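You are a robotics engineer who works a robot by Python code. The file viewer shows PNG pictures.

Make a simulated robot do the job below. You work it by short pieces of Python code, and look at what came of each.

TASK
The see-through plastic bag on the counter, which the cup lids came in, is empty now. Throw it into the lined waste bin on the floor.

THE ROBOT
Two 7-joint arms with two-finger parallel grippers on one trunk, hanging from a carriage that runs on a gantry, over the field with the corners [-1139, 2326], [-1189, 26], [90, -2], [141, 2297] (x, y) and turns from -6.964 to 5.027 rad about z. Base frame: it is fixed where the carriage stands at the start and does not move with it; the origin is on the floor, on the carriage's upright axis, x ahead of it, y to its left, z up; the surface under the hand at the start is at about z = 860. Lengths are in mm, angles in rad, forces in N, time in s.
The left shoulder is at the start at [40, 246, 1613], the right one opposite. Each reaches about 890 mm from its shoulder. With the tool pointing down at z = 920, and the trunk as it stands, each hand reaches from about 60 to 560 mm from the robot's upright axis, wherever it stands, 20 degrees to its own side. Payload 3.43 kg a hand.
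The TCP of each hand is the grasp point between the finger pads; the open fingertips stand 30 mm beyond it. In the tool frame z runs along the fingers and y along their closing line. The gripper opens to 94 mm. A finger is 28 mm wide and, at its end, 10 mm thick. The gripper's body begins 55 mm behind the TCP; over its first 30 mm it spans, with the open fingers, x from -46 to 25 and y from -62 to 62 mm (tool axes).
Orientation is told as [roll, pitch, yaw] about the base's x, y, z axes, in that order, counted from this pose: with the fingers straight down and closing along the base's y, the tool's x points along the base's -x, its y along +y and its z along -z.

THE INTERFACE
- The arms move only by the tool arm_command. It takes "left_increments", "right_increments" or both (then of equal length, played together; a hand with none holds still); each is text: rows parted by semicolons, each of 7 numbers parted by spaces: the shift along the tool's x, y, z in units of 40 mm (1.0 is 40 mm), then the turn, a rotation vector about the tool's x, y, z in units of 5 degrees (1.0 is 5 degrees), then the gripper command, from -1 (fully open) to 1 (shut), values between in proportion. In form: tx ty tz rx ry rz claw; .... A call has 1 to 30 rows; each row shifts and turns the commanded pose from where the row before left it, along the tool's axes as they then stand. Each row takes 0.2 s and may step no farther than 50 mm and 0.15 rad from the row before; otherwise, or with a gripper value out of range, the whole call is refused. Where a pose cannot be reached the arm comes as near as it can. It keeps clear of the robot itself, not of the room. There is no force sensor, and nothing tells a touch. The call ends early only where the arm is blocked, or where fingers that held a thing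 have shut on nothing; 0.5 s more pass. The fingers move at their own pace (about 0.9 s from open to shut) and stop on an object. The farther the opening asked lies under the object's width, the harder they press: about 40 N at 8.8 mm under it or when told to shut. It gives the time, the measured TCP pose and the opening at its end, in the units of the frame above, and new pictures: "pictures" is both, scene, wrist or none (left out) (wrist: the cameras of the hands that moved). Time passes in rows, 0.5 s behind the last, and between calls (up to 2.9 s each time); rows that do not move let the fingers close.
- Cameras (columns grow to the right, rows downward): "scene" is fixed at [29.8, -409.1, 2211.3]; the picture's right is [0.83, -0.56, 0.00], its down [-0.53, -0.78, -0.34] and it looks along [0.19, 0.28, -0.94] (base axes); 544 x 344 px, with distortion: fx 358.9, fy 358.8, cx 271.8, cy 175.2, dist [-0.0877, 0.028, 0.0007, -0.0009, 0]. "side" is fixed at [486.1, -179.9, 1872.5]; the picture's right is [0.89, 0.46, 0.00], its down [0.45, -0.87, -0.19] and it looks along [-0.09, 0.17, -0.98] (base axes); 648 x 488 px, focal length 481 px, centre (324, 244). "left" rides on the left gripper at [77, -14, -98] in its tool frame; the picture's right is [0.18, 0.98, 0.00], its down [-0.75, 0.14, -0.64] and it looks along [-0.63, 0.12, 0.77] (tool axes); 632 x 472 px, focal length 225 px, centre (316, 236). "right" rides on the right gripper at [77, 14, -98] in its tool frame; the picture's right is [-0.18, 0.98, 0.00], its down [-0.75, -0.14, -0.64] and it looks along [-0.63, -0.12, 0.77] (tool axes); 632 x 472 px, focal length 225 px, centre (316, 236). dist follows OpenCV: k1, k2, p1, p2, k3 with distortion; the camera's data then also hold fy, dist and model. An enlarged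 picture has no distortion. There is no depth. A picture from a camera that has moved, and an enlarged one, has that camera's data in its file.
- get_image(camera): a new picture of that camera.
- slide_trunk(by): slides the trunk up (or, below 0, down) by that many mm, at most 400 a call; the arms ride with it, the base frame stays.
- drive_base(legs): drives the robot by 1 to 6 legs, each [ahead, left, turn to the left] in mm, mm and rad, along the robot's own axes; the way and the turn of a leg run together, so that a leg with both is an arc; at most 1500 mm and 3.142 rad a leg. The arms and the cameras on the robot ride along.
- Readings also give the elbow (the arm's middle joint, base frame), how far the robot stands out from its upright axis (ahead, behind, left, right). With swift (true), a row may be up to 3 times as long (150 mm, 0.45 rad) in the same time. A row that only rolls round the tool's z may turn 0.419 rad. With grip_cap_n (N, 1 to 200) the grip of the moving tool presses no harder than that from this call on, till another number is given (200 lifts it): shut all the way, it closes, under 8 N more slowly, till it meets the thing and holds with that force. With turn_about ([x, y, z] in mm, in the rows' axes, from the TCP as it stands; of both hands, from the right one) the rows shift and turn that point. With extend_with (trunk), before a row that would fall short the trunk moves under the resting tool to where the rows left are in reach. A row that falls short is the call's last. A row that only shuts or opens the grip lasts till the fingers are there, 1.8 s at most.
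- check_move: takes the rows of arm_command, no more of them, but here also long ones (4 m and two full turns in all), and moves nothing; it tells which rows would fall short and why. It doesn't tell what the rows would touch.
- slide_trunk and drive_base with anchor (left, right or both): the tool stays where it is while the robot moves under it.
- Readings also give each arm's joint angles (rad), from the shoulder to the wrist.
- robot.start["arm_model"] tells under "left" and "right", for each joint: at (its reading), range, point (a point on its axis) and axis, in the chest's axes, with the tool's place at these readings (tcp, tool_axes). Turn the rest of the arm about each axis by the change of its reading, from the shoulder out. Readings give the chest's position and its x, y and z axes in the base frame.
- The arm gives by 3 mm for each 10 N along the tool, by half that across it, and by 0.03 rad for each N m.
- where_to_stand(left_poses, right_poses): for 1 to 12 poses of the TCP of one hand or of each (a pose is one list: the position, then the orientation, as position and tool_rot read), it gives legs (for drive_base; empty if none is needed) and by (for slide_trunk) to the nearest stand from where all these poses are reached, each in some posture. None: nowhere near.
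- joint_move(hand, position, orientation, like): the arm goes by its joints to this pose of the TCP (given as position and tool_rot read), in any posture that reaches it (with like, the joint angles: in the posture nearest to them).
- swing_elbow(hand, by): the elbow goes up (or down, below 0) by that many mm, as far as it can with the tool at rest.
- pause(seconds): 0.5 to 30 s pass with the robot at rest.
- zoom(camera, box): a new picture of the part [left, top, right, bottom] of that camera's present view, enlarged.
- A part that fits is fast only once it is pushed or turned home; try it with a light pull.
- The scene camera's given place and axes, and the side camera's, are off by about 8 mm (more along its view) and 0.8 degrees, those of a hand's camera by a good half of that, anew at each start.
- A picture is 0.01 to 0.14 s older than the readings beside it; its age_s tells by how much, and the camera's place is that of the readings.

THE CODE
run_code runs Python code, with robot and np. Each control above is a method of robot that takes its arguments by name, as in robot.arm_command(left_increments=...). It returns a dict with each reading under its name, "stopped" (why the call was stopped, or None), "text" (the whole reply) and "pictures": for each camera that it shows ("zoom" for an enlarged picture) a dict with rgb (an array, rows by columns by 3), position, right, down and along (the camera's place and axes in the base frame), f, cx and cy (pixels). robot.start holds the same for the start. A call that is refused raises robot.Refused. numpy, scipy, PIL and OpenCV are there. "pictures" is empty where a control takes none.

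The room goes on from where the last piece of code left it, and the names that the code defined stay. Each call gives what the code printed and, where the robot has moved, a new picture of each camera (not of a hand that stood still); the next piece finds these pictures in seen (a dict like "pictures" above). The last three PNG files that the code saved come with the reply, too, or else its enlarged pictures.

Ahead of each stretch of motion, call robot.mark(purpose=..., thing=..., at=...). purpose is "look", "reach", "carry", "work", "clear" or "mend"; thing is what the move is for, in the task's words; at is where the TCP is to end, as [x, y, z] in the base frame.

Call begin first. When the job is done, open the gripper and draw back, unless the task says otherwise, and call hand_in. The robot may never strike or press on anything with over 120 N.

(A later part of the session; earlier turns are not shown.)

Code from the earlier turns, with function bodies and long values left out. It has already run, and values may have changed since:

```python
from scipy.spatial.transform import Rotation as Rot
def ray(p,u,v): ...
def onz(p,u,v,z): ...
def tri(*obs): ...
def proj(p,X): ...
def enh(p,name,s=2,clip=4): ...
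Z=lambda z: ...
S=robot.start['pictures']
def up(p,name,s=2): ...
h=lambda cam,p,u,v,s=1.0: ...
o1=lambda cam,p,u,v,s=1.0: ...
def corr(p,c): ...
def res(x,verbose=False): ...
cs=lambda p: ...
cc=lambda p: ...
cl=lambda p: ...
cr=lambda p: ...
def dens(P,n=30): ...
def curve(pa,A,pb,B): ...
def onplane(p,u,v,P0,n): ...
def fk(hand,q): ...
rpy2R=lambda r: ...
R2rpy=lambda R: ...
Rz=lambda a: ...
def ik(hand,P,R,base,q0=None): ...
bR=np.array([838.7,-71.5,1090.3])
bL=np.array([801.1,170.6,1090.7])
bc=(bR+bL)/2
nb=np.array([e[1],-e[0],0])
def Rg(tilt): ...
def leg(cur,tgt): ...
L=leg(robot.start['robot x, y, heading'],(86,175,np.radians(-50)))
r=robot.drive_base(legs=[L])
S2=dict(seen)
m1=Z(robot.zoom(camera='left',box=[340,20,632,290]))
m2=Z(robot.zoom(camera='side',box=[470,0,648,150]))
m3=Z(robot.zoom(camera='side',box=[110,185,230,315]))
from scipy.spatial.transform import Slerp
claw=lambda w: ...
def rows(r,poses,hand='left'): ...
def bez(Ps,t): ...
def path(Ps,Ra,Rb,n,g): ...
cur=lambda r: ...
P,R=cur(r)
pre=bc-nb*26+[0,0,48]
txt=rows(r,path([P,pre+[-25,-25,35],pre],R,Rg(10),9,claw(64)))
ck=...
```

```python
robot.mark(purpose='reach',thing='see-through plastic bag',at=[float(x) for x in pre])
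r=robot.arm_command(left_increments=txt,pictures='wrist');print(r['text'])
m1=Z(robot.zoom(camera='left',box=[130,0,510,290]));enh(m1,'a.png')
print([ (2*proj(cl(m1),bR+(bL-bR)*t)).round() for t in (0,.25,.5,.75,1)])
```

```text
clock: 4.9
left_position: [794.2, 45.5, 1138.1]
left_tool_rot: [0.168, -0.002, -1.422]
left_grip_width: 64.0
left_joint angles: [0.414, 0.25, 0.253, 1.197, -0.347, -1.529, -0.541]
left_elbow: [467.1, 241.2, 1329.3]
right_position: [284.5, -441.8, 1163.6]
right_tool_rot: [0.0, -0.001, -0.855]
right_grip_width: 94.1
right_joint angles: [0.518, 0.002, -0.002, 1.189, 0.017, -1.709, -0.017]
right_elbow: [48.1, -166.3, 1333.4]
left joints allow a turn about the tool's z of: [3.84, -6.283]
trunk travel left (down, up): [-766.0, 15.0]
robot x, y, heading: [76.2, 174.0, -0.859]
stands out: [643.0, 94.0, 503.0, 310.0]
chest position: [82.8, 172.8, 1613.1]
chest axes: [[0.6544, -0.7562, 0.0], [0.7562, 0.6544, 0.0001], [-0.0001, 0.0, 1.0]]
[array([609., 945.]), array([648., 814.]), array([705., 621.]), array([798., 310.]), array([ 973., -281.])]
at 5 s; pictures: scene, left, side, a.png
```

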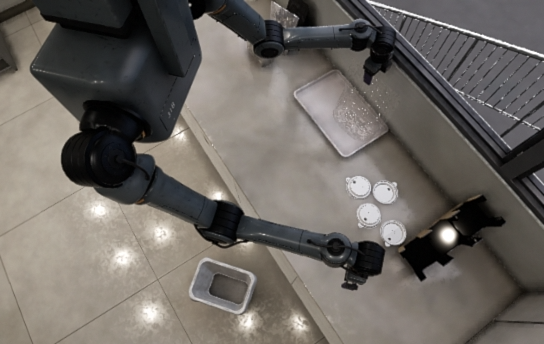

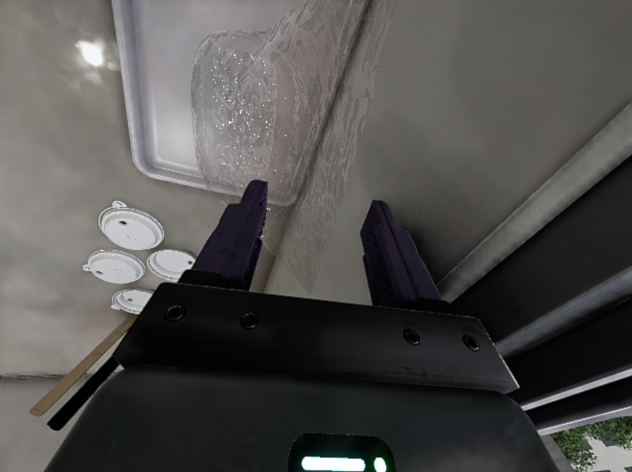

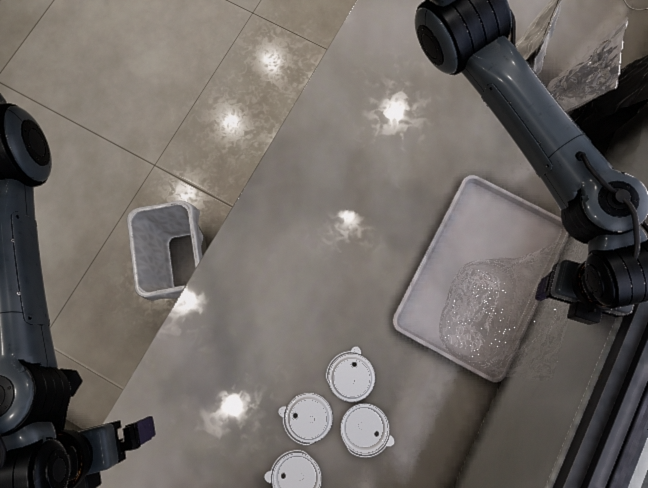

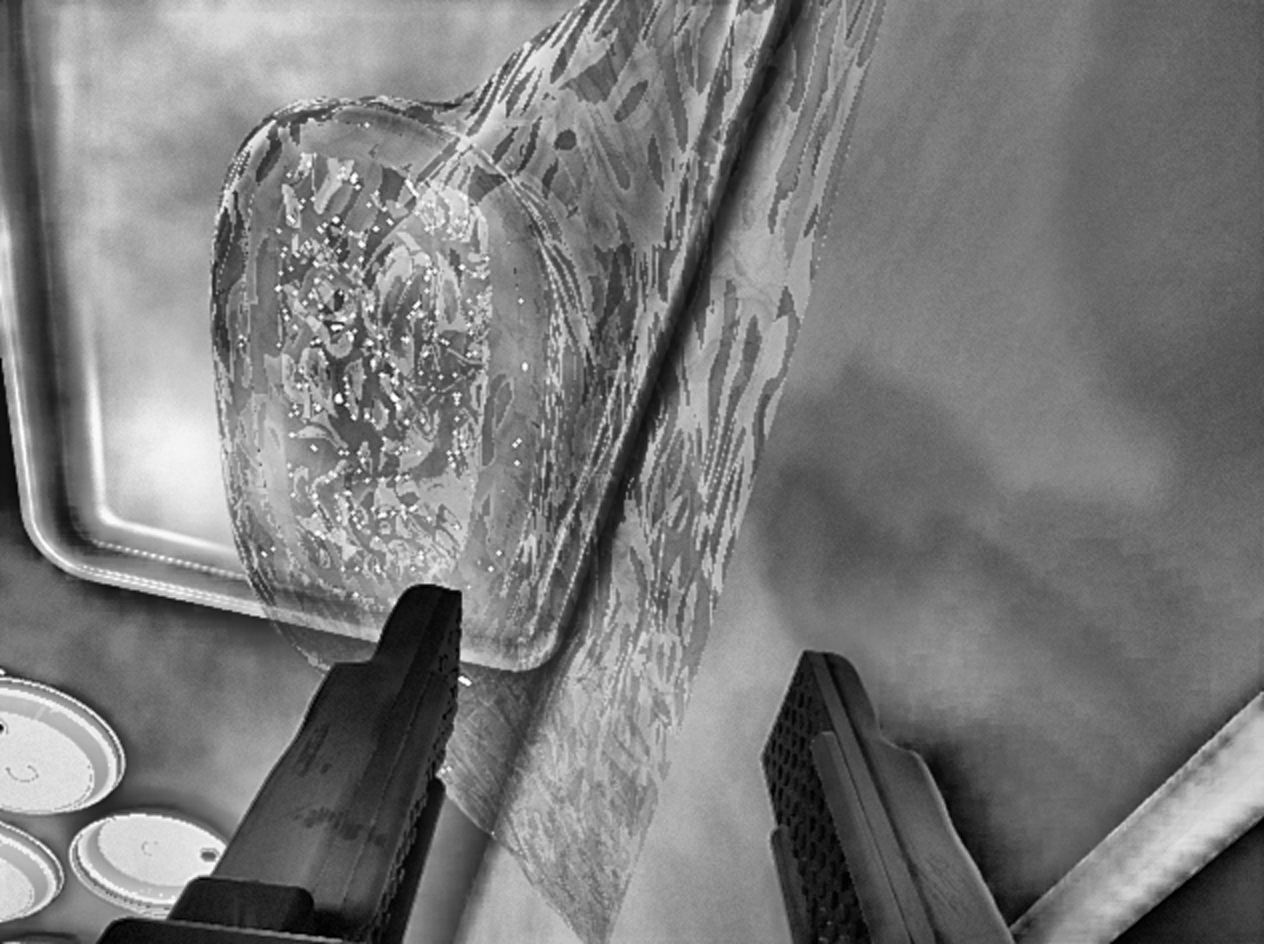

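```python
P,R=cur(r);G=bc-nb*26+[0,0,-24]
robot.mark(purpose='reach',thing='see-through plastic bag',at=[float(x) for x in G])
r=robot.arm_command(left_increments=rows(r,path([P,G],R,Rg(8),5,claw(64))),pictures='wrist');print(r['text'])
m1=Z(robot.zoom(camera='left',box=[110,0,530,320]));enh(m1,'a.png')
print([ (2*proj(cl(m1),bR+(bL-bR)*t)).round() for t in (0,.25,.5,.75,1)])
m2=Z(robot.zoom(camera='scene',box=[310,40,420,150]));enh(m2,'b.png')
```

```text
clock: 6.3
left_position: [795.0, 44.9, 1066.7]
left_tool_rot: [0.147, 0.007, -1.418]
left_grip_width: 64.0
left_joint angles: [0.457, 0.283, 0.162, 0.927, -0.291, -1.318, -0.539]
left_elbow: [479.7, 238.3, 1336.0]
right_position: [284.6, -441.9, 1163.7]
right_tool_rot: [0.0, -0.001, -0.855]
right_grip_width: 94.1
right_joint angles: [0.518, 0.002, -0.002, 1.19, 0.017, -1.709, -0.017]
right_elbow: [48.1, -166.3, 1333.4]
left joints allow a turn about the tool's z of: [4.712, -6.283]
trunk travel left (down, up): [-766.0, 15.0]
robot x, y, heading: [76.2, 173.9, -0.859]
stands out: [643.0, 94.0, 504.0, 310.0]
chest position: [82.9, 172.7, 1613.1]
chest axes: [[0.6544, -0.7561, 0.0002], [0.7561, 0.6544, 0.0001], [-0.0002, 0.0001, 1.0]]
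[array([ 647., 1074.]), array([704., 967.]), array([801., 785.]), array([1001.,  409.]), array([1660., -827.])]
at 6 s; pictures: scene, left, side, a.png, b.png
```

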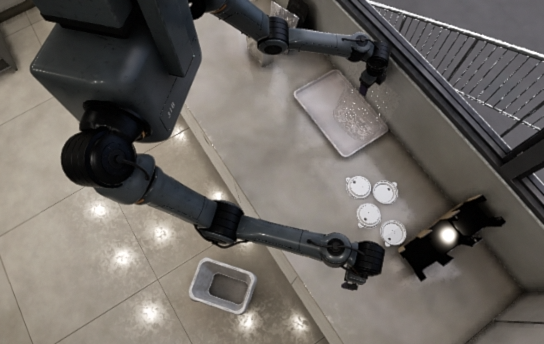

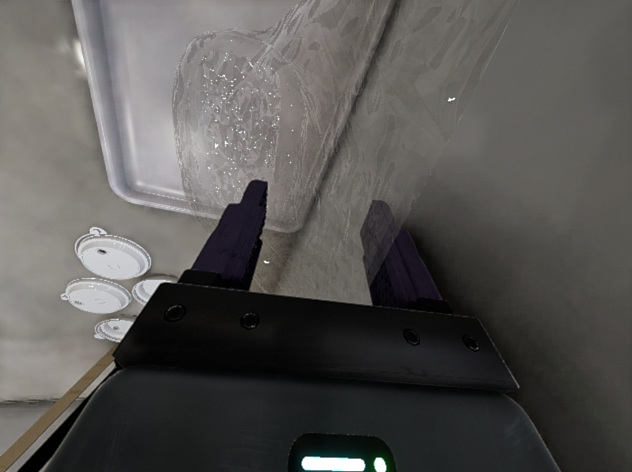

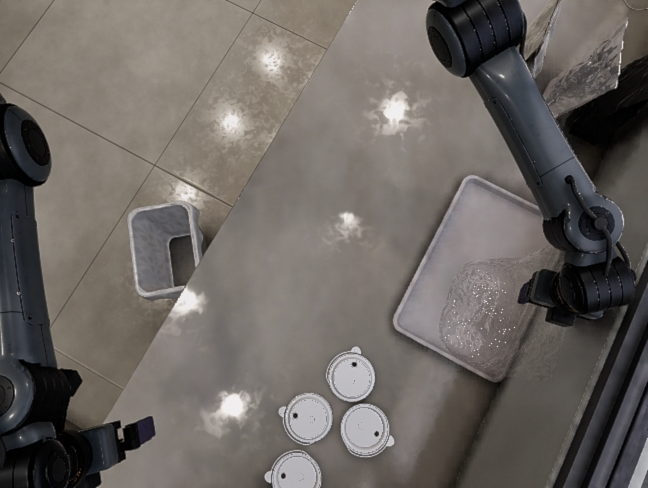

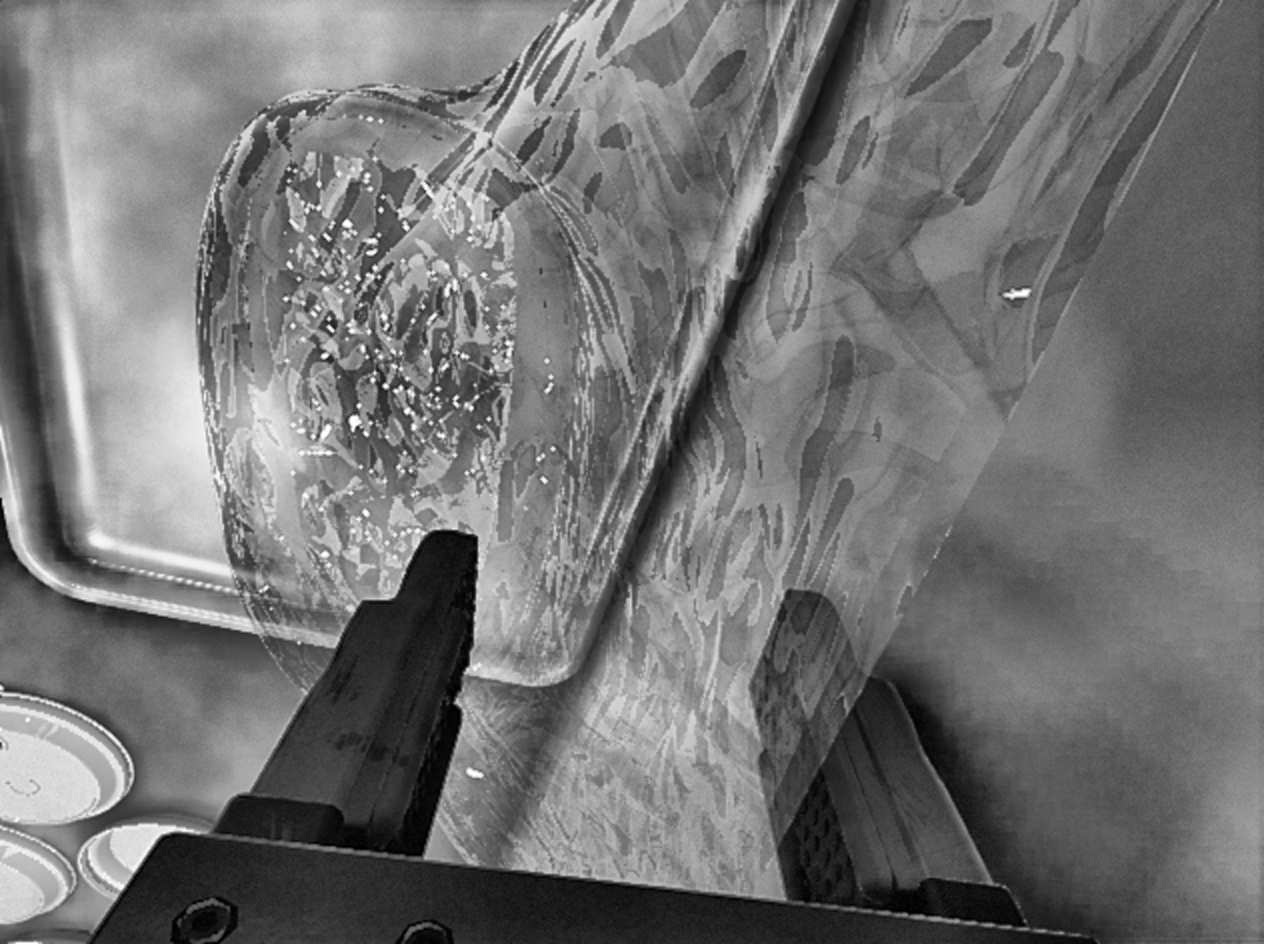

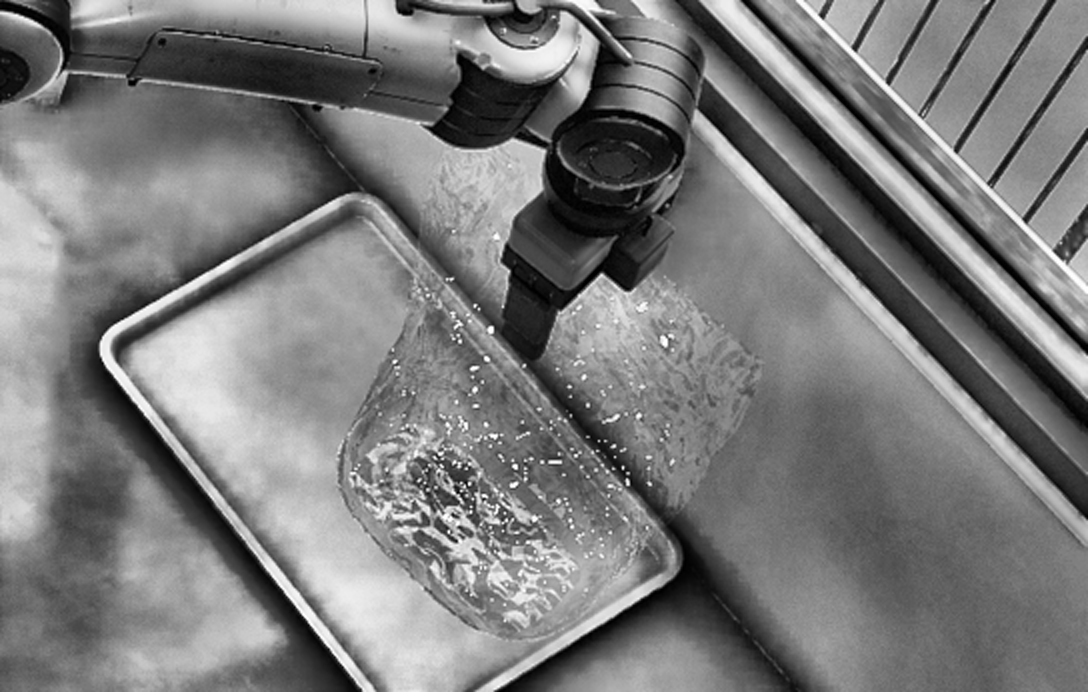

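```python
P,R=cur(r);G2=bc-nb*64+[0,0,-8]
ps=path([P,G2],R,Rg(-2),4,1.0)
ps[0]=(ps[0][0],ps[0][1],claw(64))
robot.mark(purpose='reach',thing='see-through plastic bag',at=[float(x) for x in G2])
r=robot.arm_command(left_increments=rows(r,ps)+'; 0 0 0 0 0 0 1',pictures='wrist');print(r['text'])
m1=Z(robot.zoom(camera='left',box=[110,0,530,320]));enh(m1,'a.png')
m2=Z(robot.zoom(camera='scene',box=[310,40,420,150]));enh(m2,'b.png')
m3=Z(robot.zoom(camera='side',box=[380,160,620,400]));enh(m3,'c.png')
```

```text
clock: 7.7
left_position: [756.4, 39.6, 1080.4]
left_tool_rot: [-0.036, -0.009, -1.407]
left_grip_width: 6.5
left_joint angles: [0.447, 0.18, 0.375, 1.019, -0.4, -1.518, -0.565]
left_elbow: [458.0, 221.4, 1326.8]
right_position: [284.4, -441.8, 1163.5]
right_tool_rot: [0.0, -0.001, -0.855]
right_grip_width: 94.1
right_joint angles: [0.518, 0.002, -0.002, 1.189, 0.017, -1.709, -0.017]
right_elbow: [48.1, -166.3, 1333.4]
left joints allow a turn about the tool's z of: [4.712, -6.283]
trunk travel left (down, up): [-766.0, 15.0]
robot x, y, heading: [76.2, 174.0, -0.859]
stands out: [643.0, 94.0, 482.0, 310.0]
chest position: [82.7, 172.8, 1613.1]
chest axes: [[0.6544, -0.7562, 0.0], [0.7562, 0.6544, 0.0], [0.0, 0.0, 1.0]]
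at 8 s; pictures: scene, left, side, a.png, b.png, c.png
```

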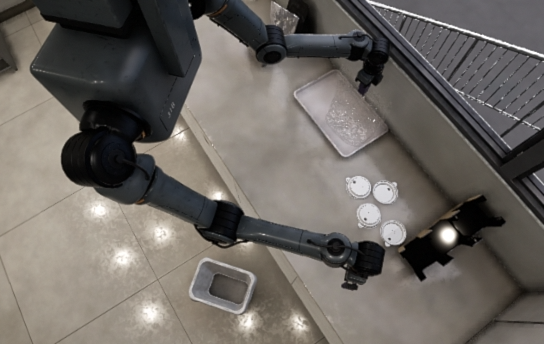

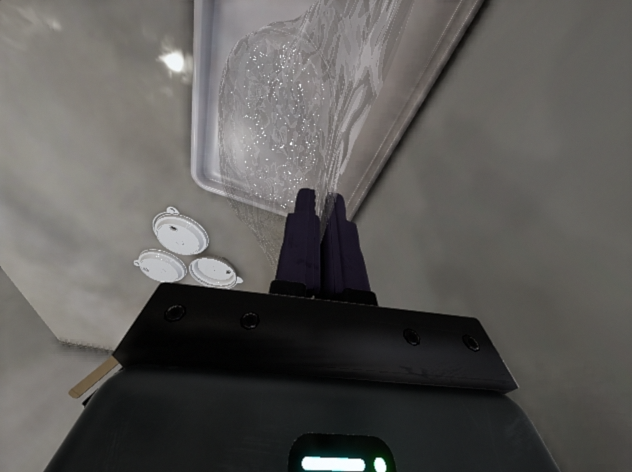

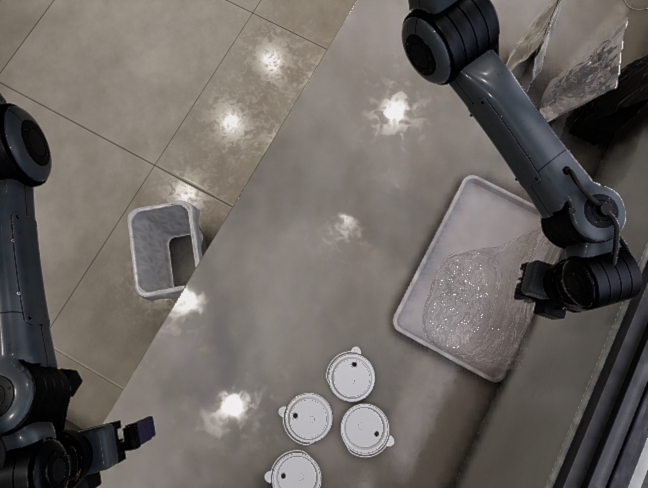

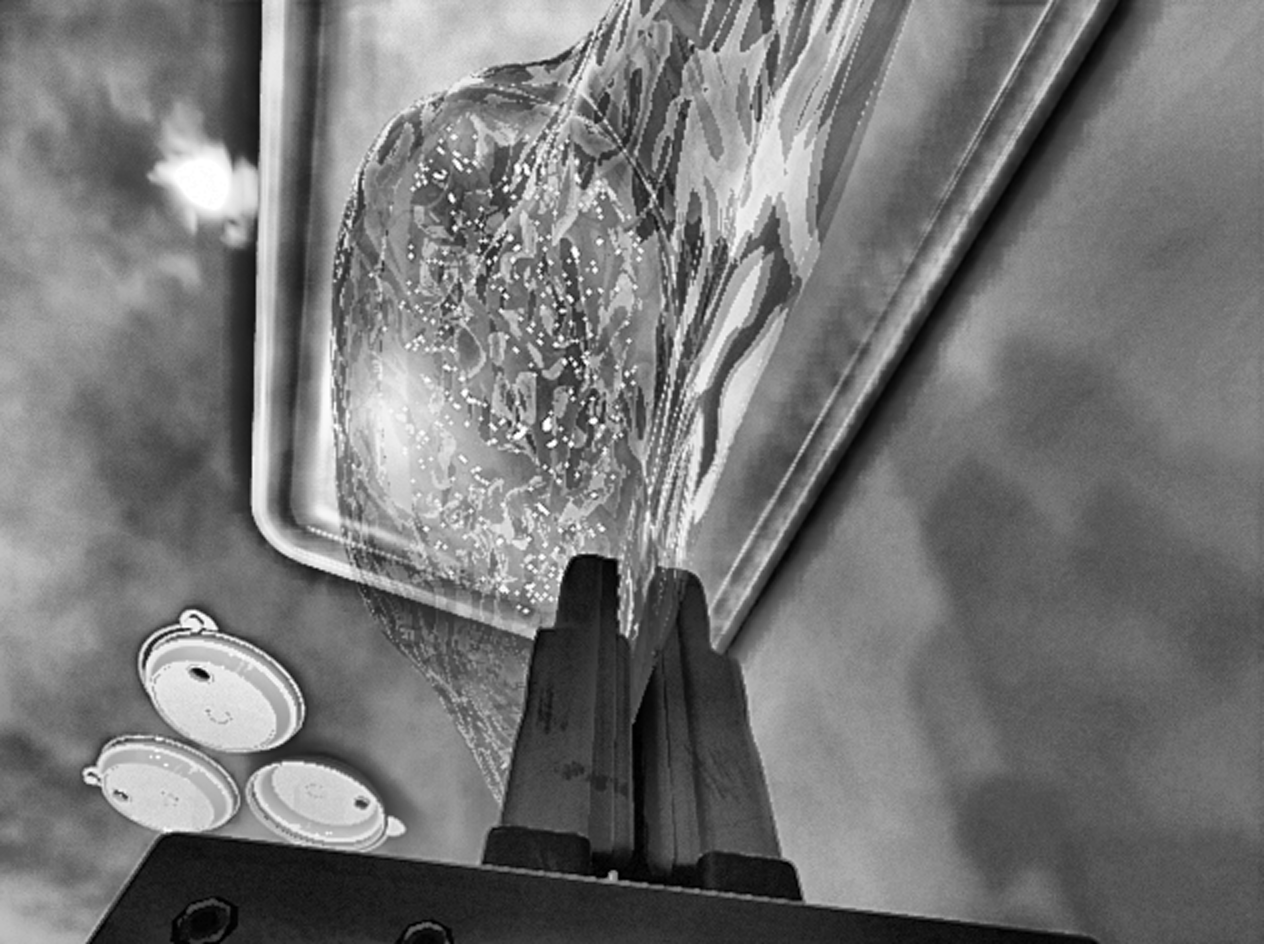

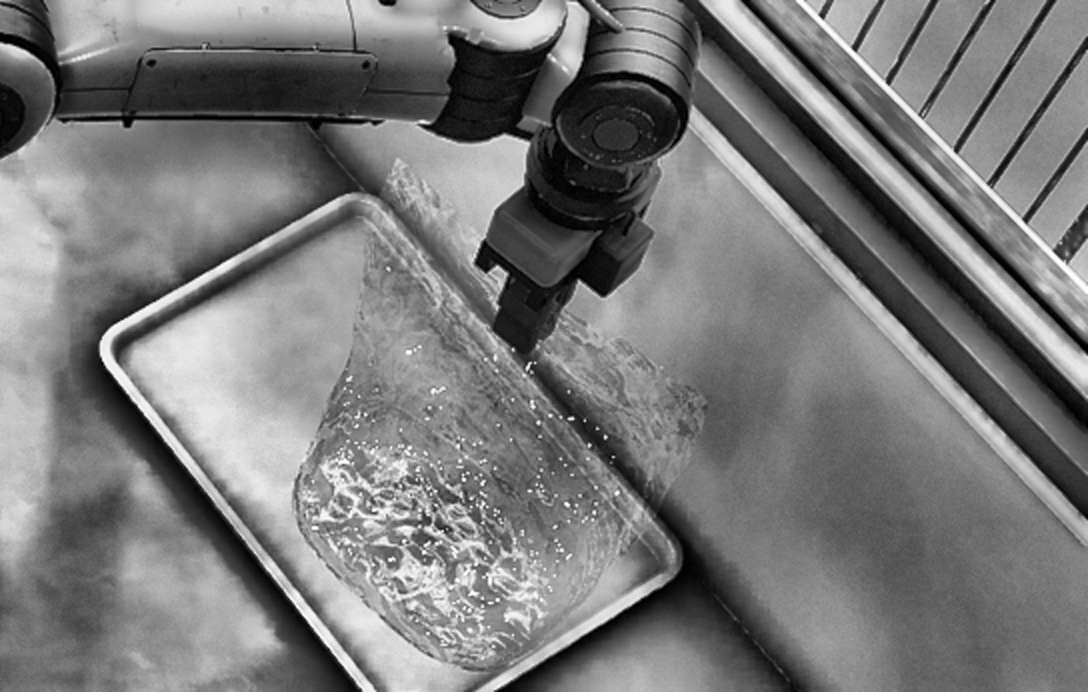

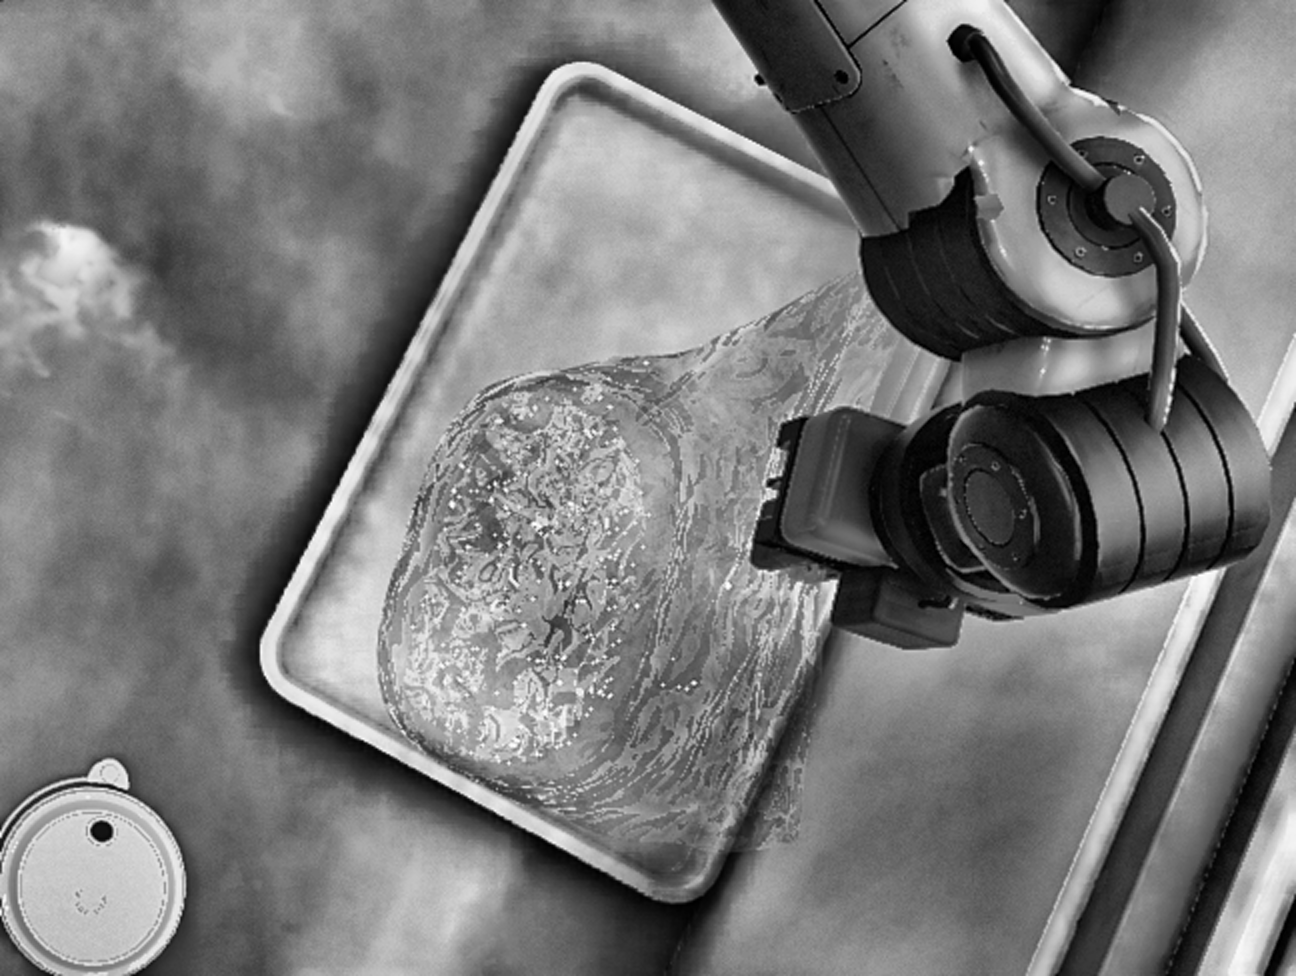

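```python
b3=Z(robot.zoom(camera='side',box=[110,185,230,315]));b4=Z(robot.zoom(camera='scene',box=[180,250,270,320]));up(b4,'a.png')
print('wall',[onz(cs(S['side']),u/2,v/2,0).round() for u,v in[(0,760),(195,868),(0,50),(45,0)]])
for z in (270,285,300):
    print(z,'side',[onz(cs(b3),u/2,v/2,z)[:2].round() for u,v in[(366,210),(772,148),(422,805)]],'scene',[onz(cc(b4),u/2,v/2,z)[:2].round() for u,v in[(222,457),(335,108),(700,603),(805,245)]])
```

```text
wall [array([-519., -875.,    0.]), array([ -90., -870.,    0.]), array([-1377.,   361.,     0.]), array([-1360.,   508.,     0.])]
270 side [array([-289., -107.]), array([-139.,    4.]), array([-123., -328.])] scene [array([-281., -119.]), array([-137.,    5.]), array([-109., -325.]), array([  38., -204.])]
285 side [array([-281., -108.]), array([-133.,    2.]), array([-117., -326.])] scene [array([-278., -121.]), array([-136.,    2.]), array([-107., -326.]), array([  38., -205.])]
300 side [array([-274., -108.]), array([-127.,    1.]), array([-111., -325.])] scene [array([-276., -123.]), array([-135.,   -1.]), array([-106., -327.]), array([  38., -207.])]
at 11 s; pictures: a.png
```

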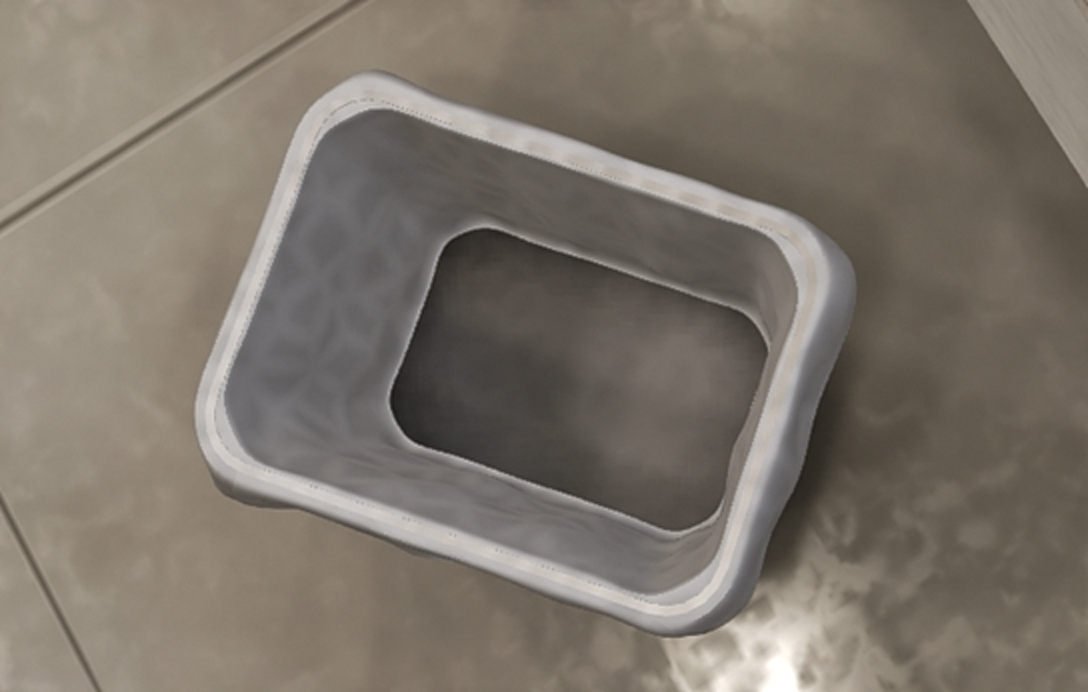

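```python
P,R=cur(r);yb=np.radians(-51.5)
Rc=rpy2R([np.radians(-6),0,yb]);Cp=np.array([590,-55,1170.])
ps=path([P,P+[-10,0,110],Cp],R,Rc,10,1.0)
sl=Slerp([0,1],Rot.from_matrix([R,Rc]))
ps=[(p,sl(s).as_matrix(),g) for (p,_,g),s in zip(ps,[0,.03,.12,.26,.42,.58,.73,.86,.95,1])]
txt=rows(r,ps);ck=robot.check_move(left_increments=txt)['text'];print(ck)
if 'every row' in ck:
    robot.mark(purpose='carry',thing='see-through plastic bag',at=[float(x) for x in Cp])
    r=robot.arm_command(left_increments=txt,pictures='wrist');print(r['text'])
    m1=Z(robot.zoom(camera='left',box=[110,0,530,320]));enh(m1,'a.png')
    m2=Z(robot.zoom(camera='scene',box=[280,70,420,190]));enh(m2,'b.png')
    m3=Z(robot.zoom(camera='side',box=[300,180,540,420]));enh(m3,'c.png')
```

```text
every row is in reach
clock: 19.4
left_position: [588.6, -56.1, 1170.8]
left_tool_rot: [-0.107, -0.002, -0.905]
left_grip_width: 6.5
left_joint angles: [1.136, 0.702, -1.442, 1.44, -1.302, -0.218, 2.192]
left_elbow: [606.3, 240.2, 1498.7]
right_position: [284.5, -441.8, 1163.6]
right_tool_rot: [0.0, -0.001, -0.855]
right_grip_width: 94.1
right_joint angles: [0.518, 0.002, -0.002, 1.19, 0.017, -1.709, -0.017]
right_elbow: [46.7, -163.5, 1335.8]
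left joints allow a turn about the tool's z of: [5.585, -0.873]
trunk travel left (down, up): [-766.0, 15.0]
robot x, y, heading: [76.2, 174.0, -0.859]
stands out: [643.0, 94.0, 516.0, 310.0]
chest position: [82.8, 172.8, 1612.6]
chest axes: [[0.6544, -0.7561, 0.0], [0.7561, 0.6544, 0.0001], [-0.0001, -0.0001, 1.0]]
at 20 s; pictures: scene, left, side, a.png, b.png, c.png
```

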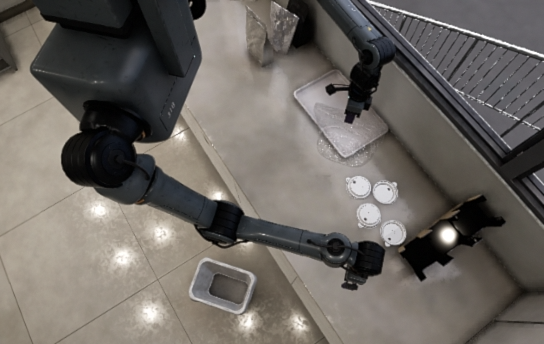

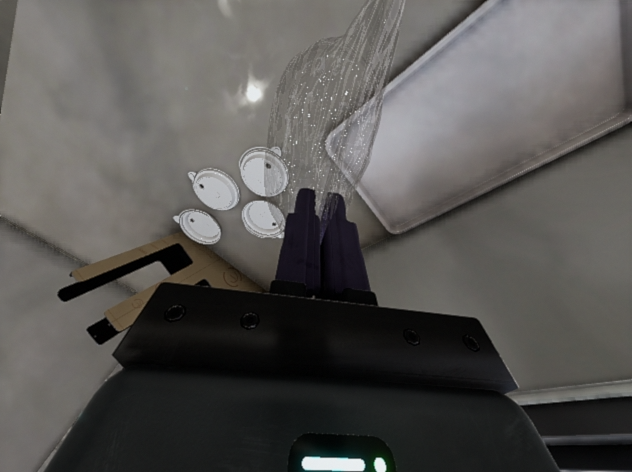

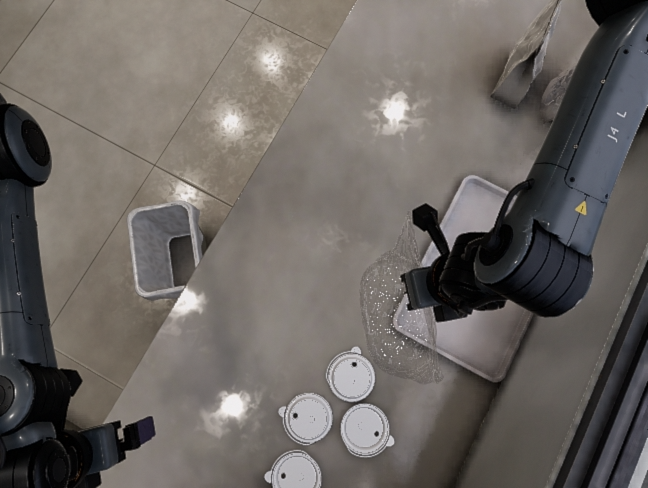

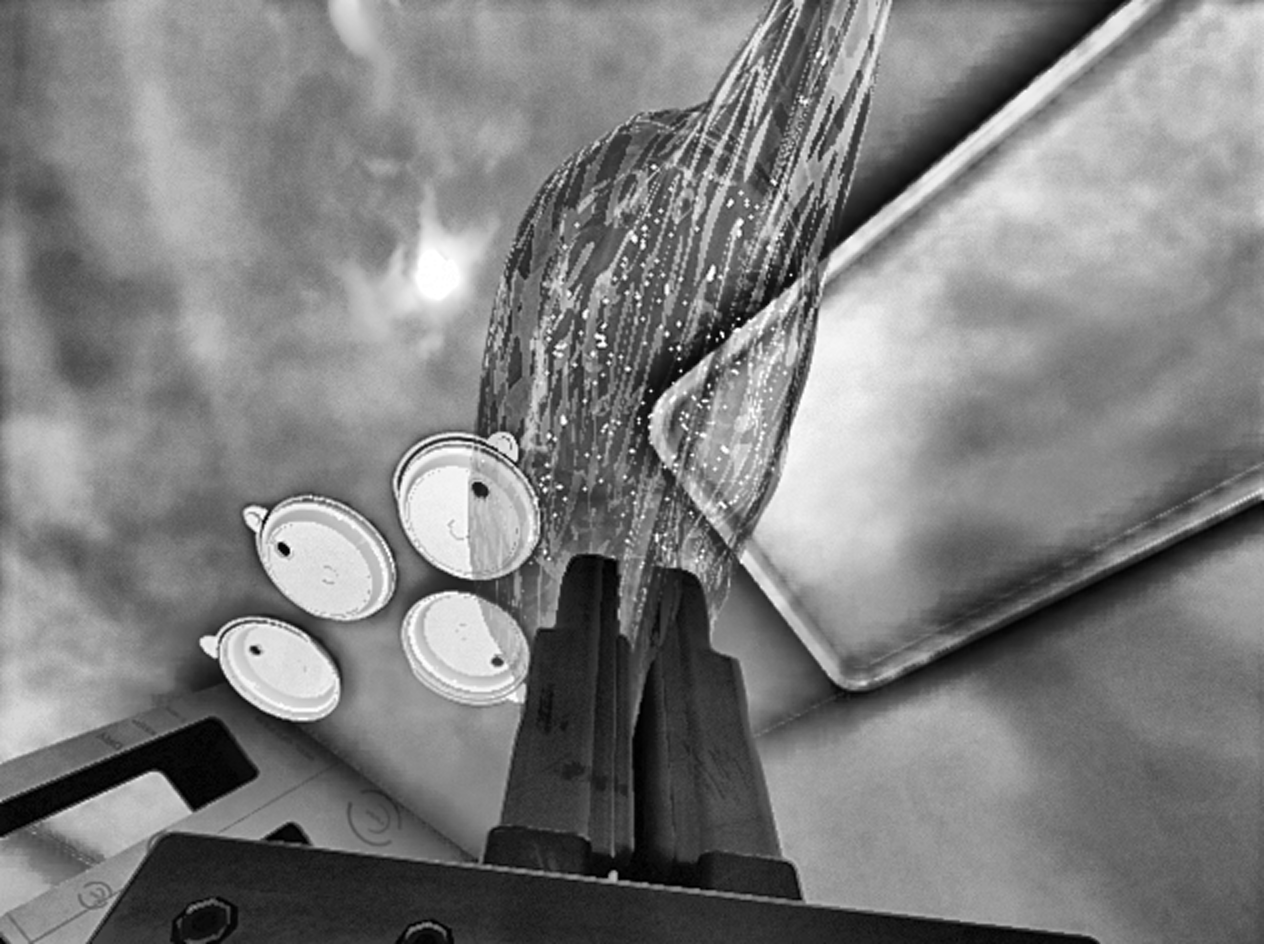

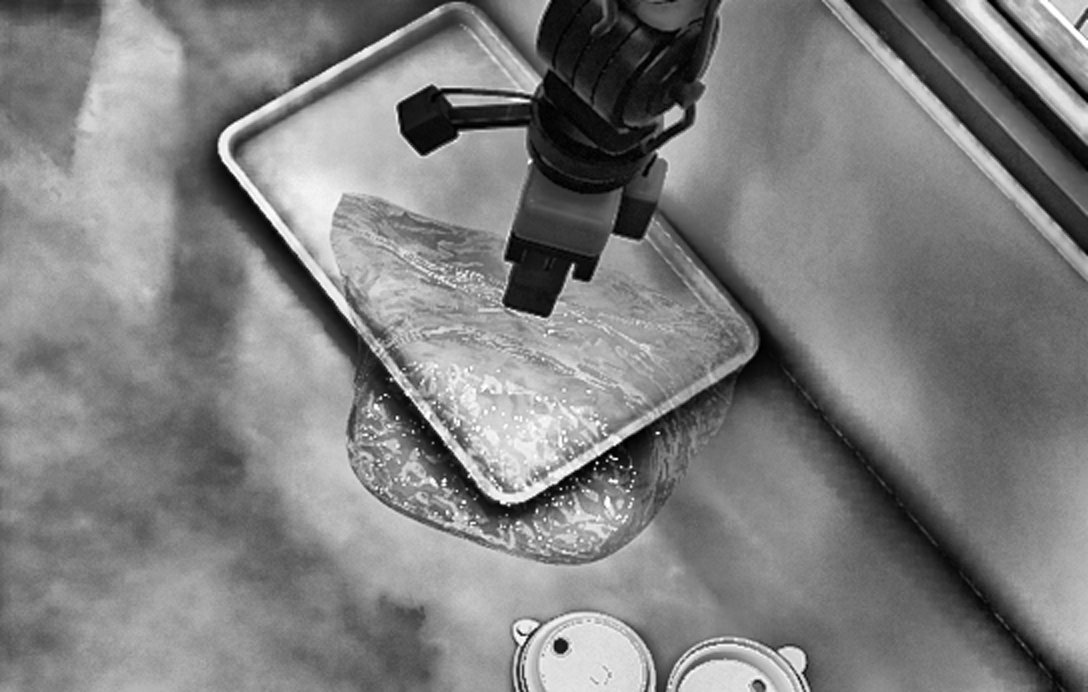

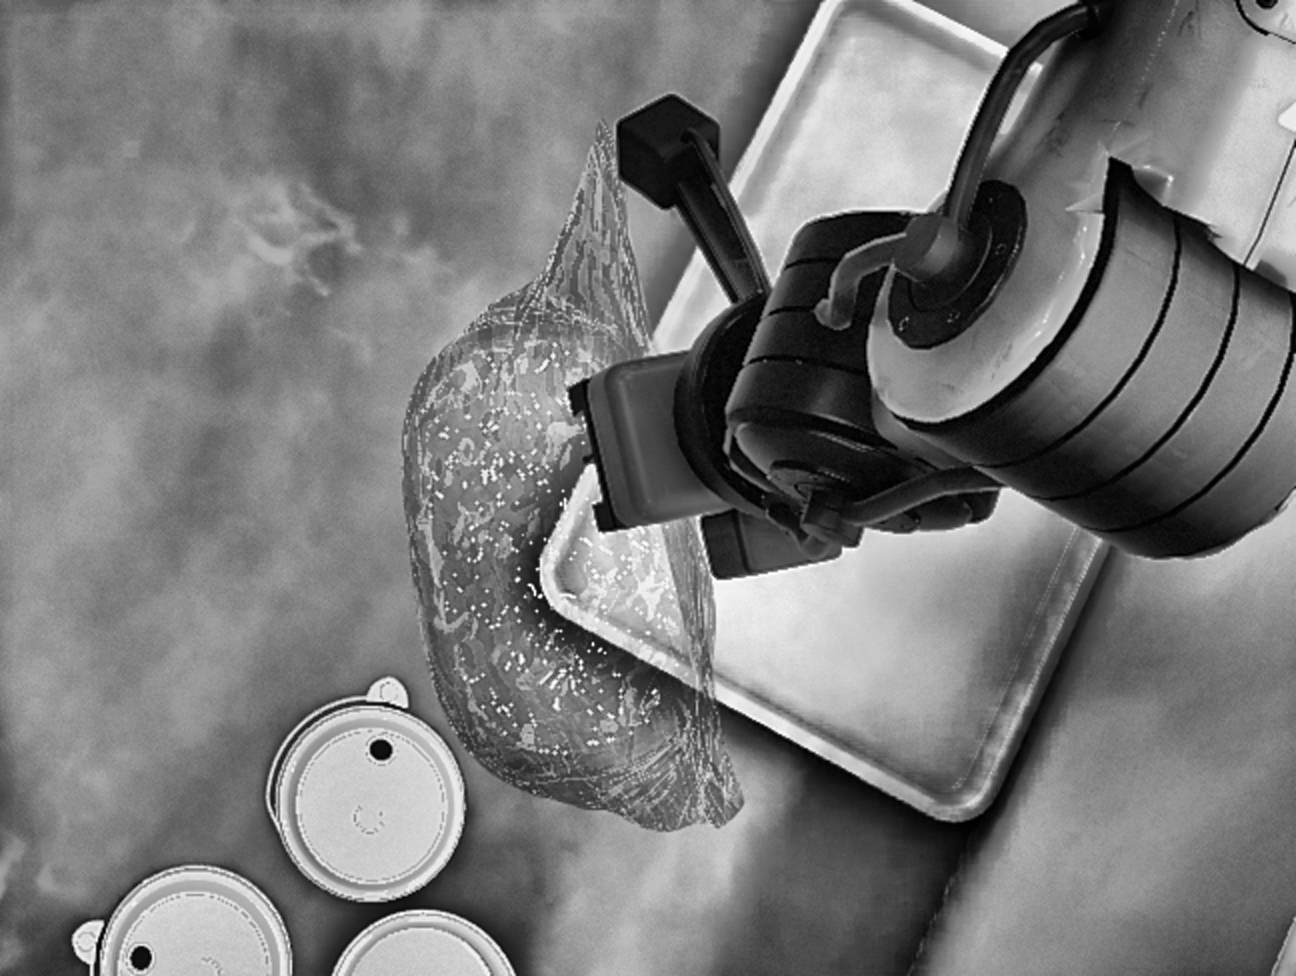

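```python
P,R=cur(r);ax=np.array([np.cos(yb),np.sin(yb),0]);ay=np.array([-np.sin(yb),np.cos(yb),0]);B=np.array([ax,ay,[0,0,1]])
for n,a,b in[('c1',(603,120),(343,194)),('c2',(745,805),(752,325)),('base',(560,555),(510,460))]:
    X,er=tri((cs(m3),a[0]/2,a[1]/2),(cc(m2),b[0]/2,b[1]/2));print(n,X,er,(B@(X-P)).round())
print([(B@(onz(cs(m3),u/2,v/2,995)-P)).round() for u,v in[(403,450),(425,650),(520,300),(560,800),(712,600)]])
print([(B@(onz(cl(m1),u/2,v/2,995)-P)).round() for u,v in[(495,300),(475,450),(660,115),(815,330),(775,490)]])
print(robot.check_move(left_increments=rows(r,path([P,P-[0,0,170]],R,R,7,1)))['text'])
```

```text
c1 [ 514.9   42.9 1188.3] [0.4, 0.4] [-123.    4.   18.]
c2 [ 666.4 -152.4 1168.8] [1.1, 1.1] [124.   1.  -2.]
base [599.  -80.1 938.6] [2.5, 2.5] [  25.   -7. -232.]
[array([ -36.,  -74., -176.]), array([  53.,  -83., -176.]), array([ -92.,   -8., -176.]), array([ 127.,  -39., -176.]), array([  56.,   47., -176.])]
[array([ -25.,  -72., -176.]), array([  31.,  -77., -176.]), array([ -85.,  -24., -176.]), array([ -39.,   43., -176.]), array([  20.,   48., -176.])]
every row is in reach
at 23 s; pictures: scene, side
```

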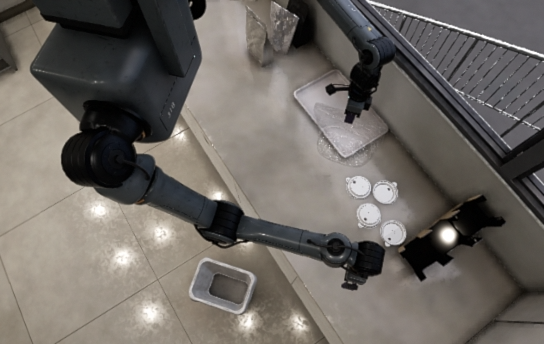

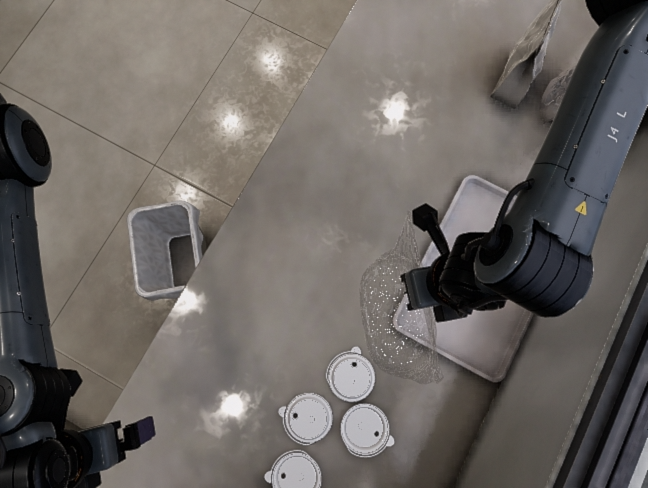

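```python
binc=np.array([-123,-160,280.]);Tg=binc-12*ax+15*ay
b=r['robot x, y, heading'];L=leg(b,(b[0]+Tg[0]-P[0],b[1]+Tg[1]-P[1],b[2]));print(L,Tg)
robot.mark(purpose='carry',thing='see-through plastic bag',at=[float(Tg[0]),float(Tg[1]),1170.0])
r=robot.drive_base(legs=[L]);print(r['text'])
```

```text
[-397.5345015948331, -591.2170796393552, 0.0] [-118.73105329 -141.27098257  280.        ]
clock: 27.2
left_position: [-121.8, -143.8, 1171.1]
left_tool_rot: [-0.107, -0.002, -0.905]
left_grip_width: 6.5
left_joint angles: [1.134, 0.702, -1.442, 1.438, -1.302, -0.218, 2.189]
left_elbow: [-102.8, 152.1, 1498.8]
right_position: [-427.0, -529.6, 1162.8]
right_tool_rot: [0.002, 0.0, -0.855]
right_grip_width: 94.1
right_joint angles: [0.518, 0.002, -0.002, 1.19, 0.017, -1.709, -0.017]
right_elbow: [-665.1, -255.6, 1334.0]
trunk travel left (down, up): [-766.0, 15.0]
robot x, y, heading: [-631.4, 84.8, -0.85]
stands out: [644.0, 94.0, 516.0, 310.0]
chest position: [-630.5, 83.6, 1614.0]
chest axes: [[0.6556, -0.7551, 0.0002], [0.7551, 0.6556, 0.0002], [-0.0003, 0.0, 1.0]]
at 27 s; pictures: scene, right, left, side
```

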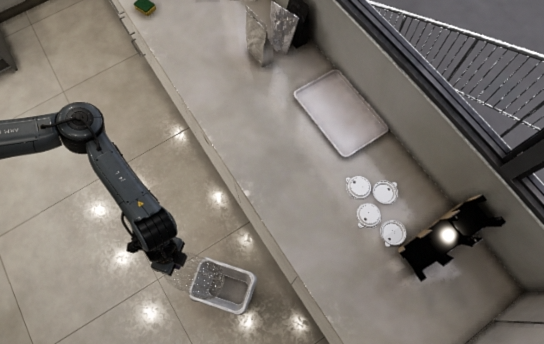

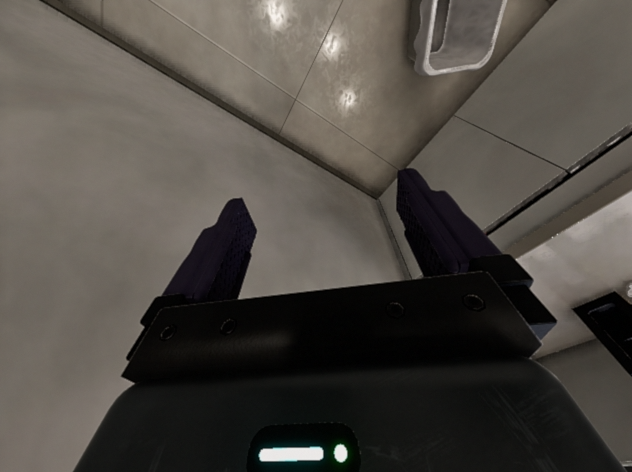

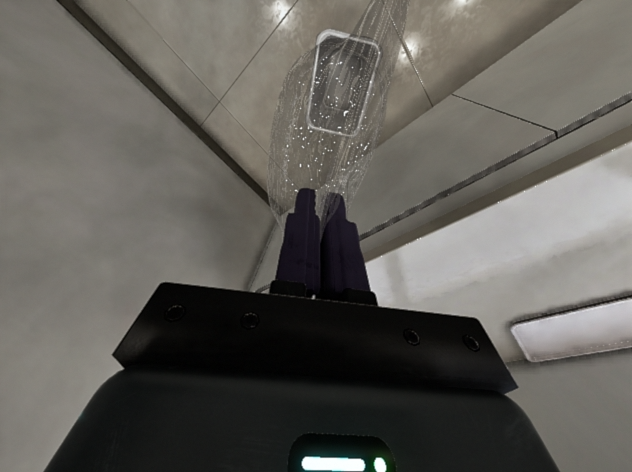

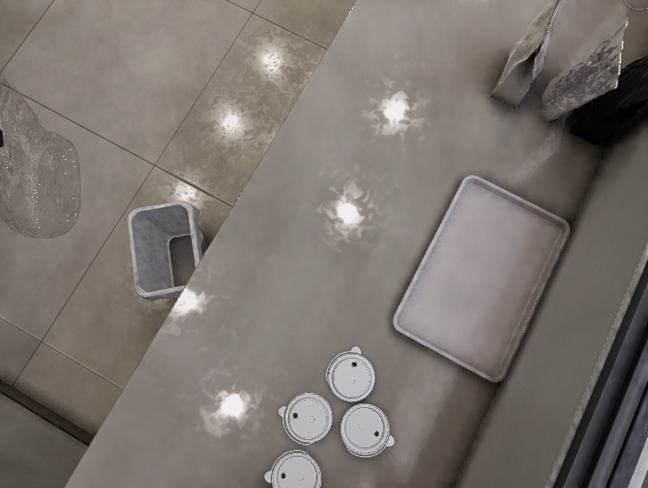

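```python
robot.mark(purpose='carry',thing='see-through plastic bag',at=[-122,-144,771])
r=robot.slide_trunk(by=-400);print(r['text'])
m1=Z(robot.zoom(camera='left',box=[170,0,490,240]));up(m1,'a.png')
m2=Z(robot.zoom(camera='scene',box=[150,235,280,330]));up(m2,'b.png')
m3=Z(robot.zoom(camera='side',box=[40,130,260,320]));up(m3,'c.png')
```

```text
clock: 32.5
left_position: [-121.6, -144.5, 771.7]
left_tool_rot: [-0.108, -0.002, -0.905]
left_grip_width: 6.5
left_joint angles: [1.134, 0.702, -1.442, 1.44, -1.302, -0.218, 2.192]
left_elbow: [-103.1, 151.8, 1096.6]
right_position: [-426.6, -530.3, 764.2]
right_tool_rot: [0.002, 0.0, -0.855]
right_grip_width: 94.1
right_joint angles: [0.52, 0.002, 0.003, 1.192, -0.005, -1.712, 0.0]
right_elbow: [-663.0, -254.7, 934.4]
trunk travel left (down, up): [-366.0, 415.0]
robot x, y, heading: [-631.7, 84.8, -0.85]
stands out: [644.0, 94.0, 516.0, 310.0]
chest position: [-631.3, 84.5, 1212.1]
chest axes: [[0.6556, -0.7551, 0.0], [0.7551, 0.6556, 0.0], [0.0, 0.0, 1.0]]
at 33 s; pictures: scene, right, left, side, a.png, b.png, c.png
```

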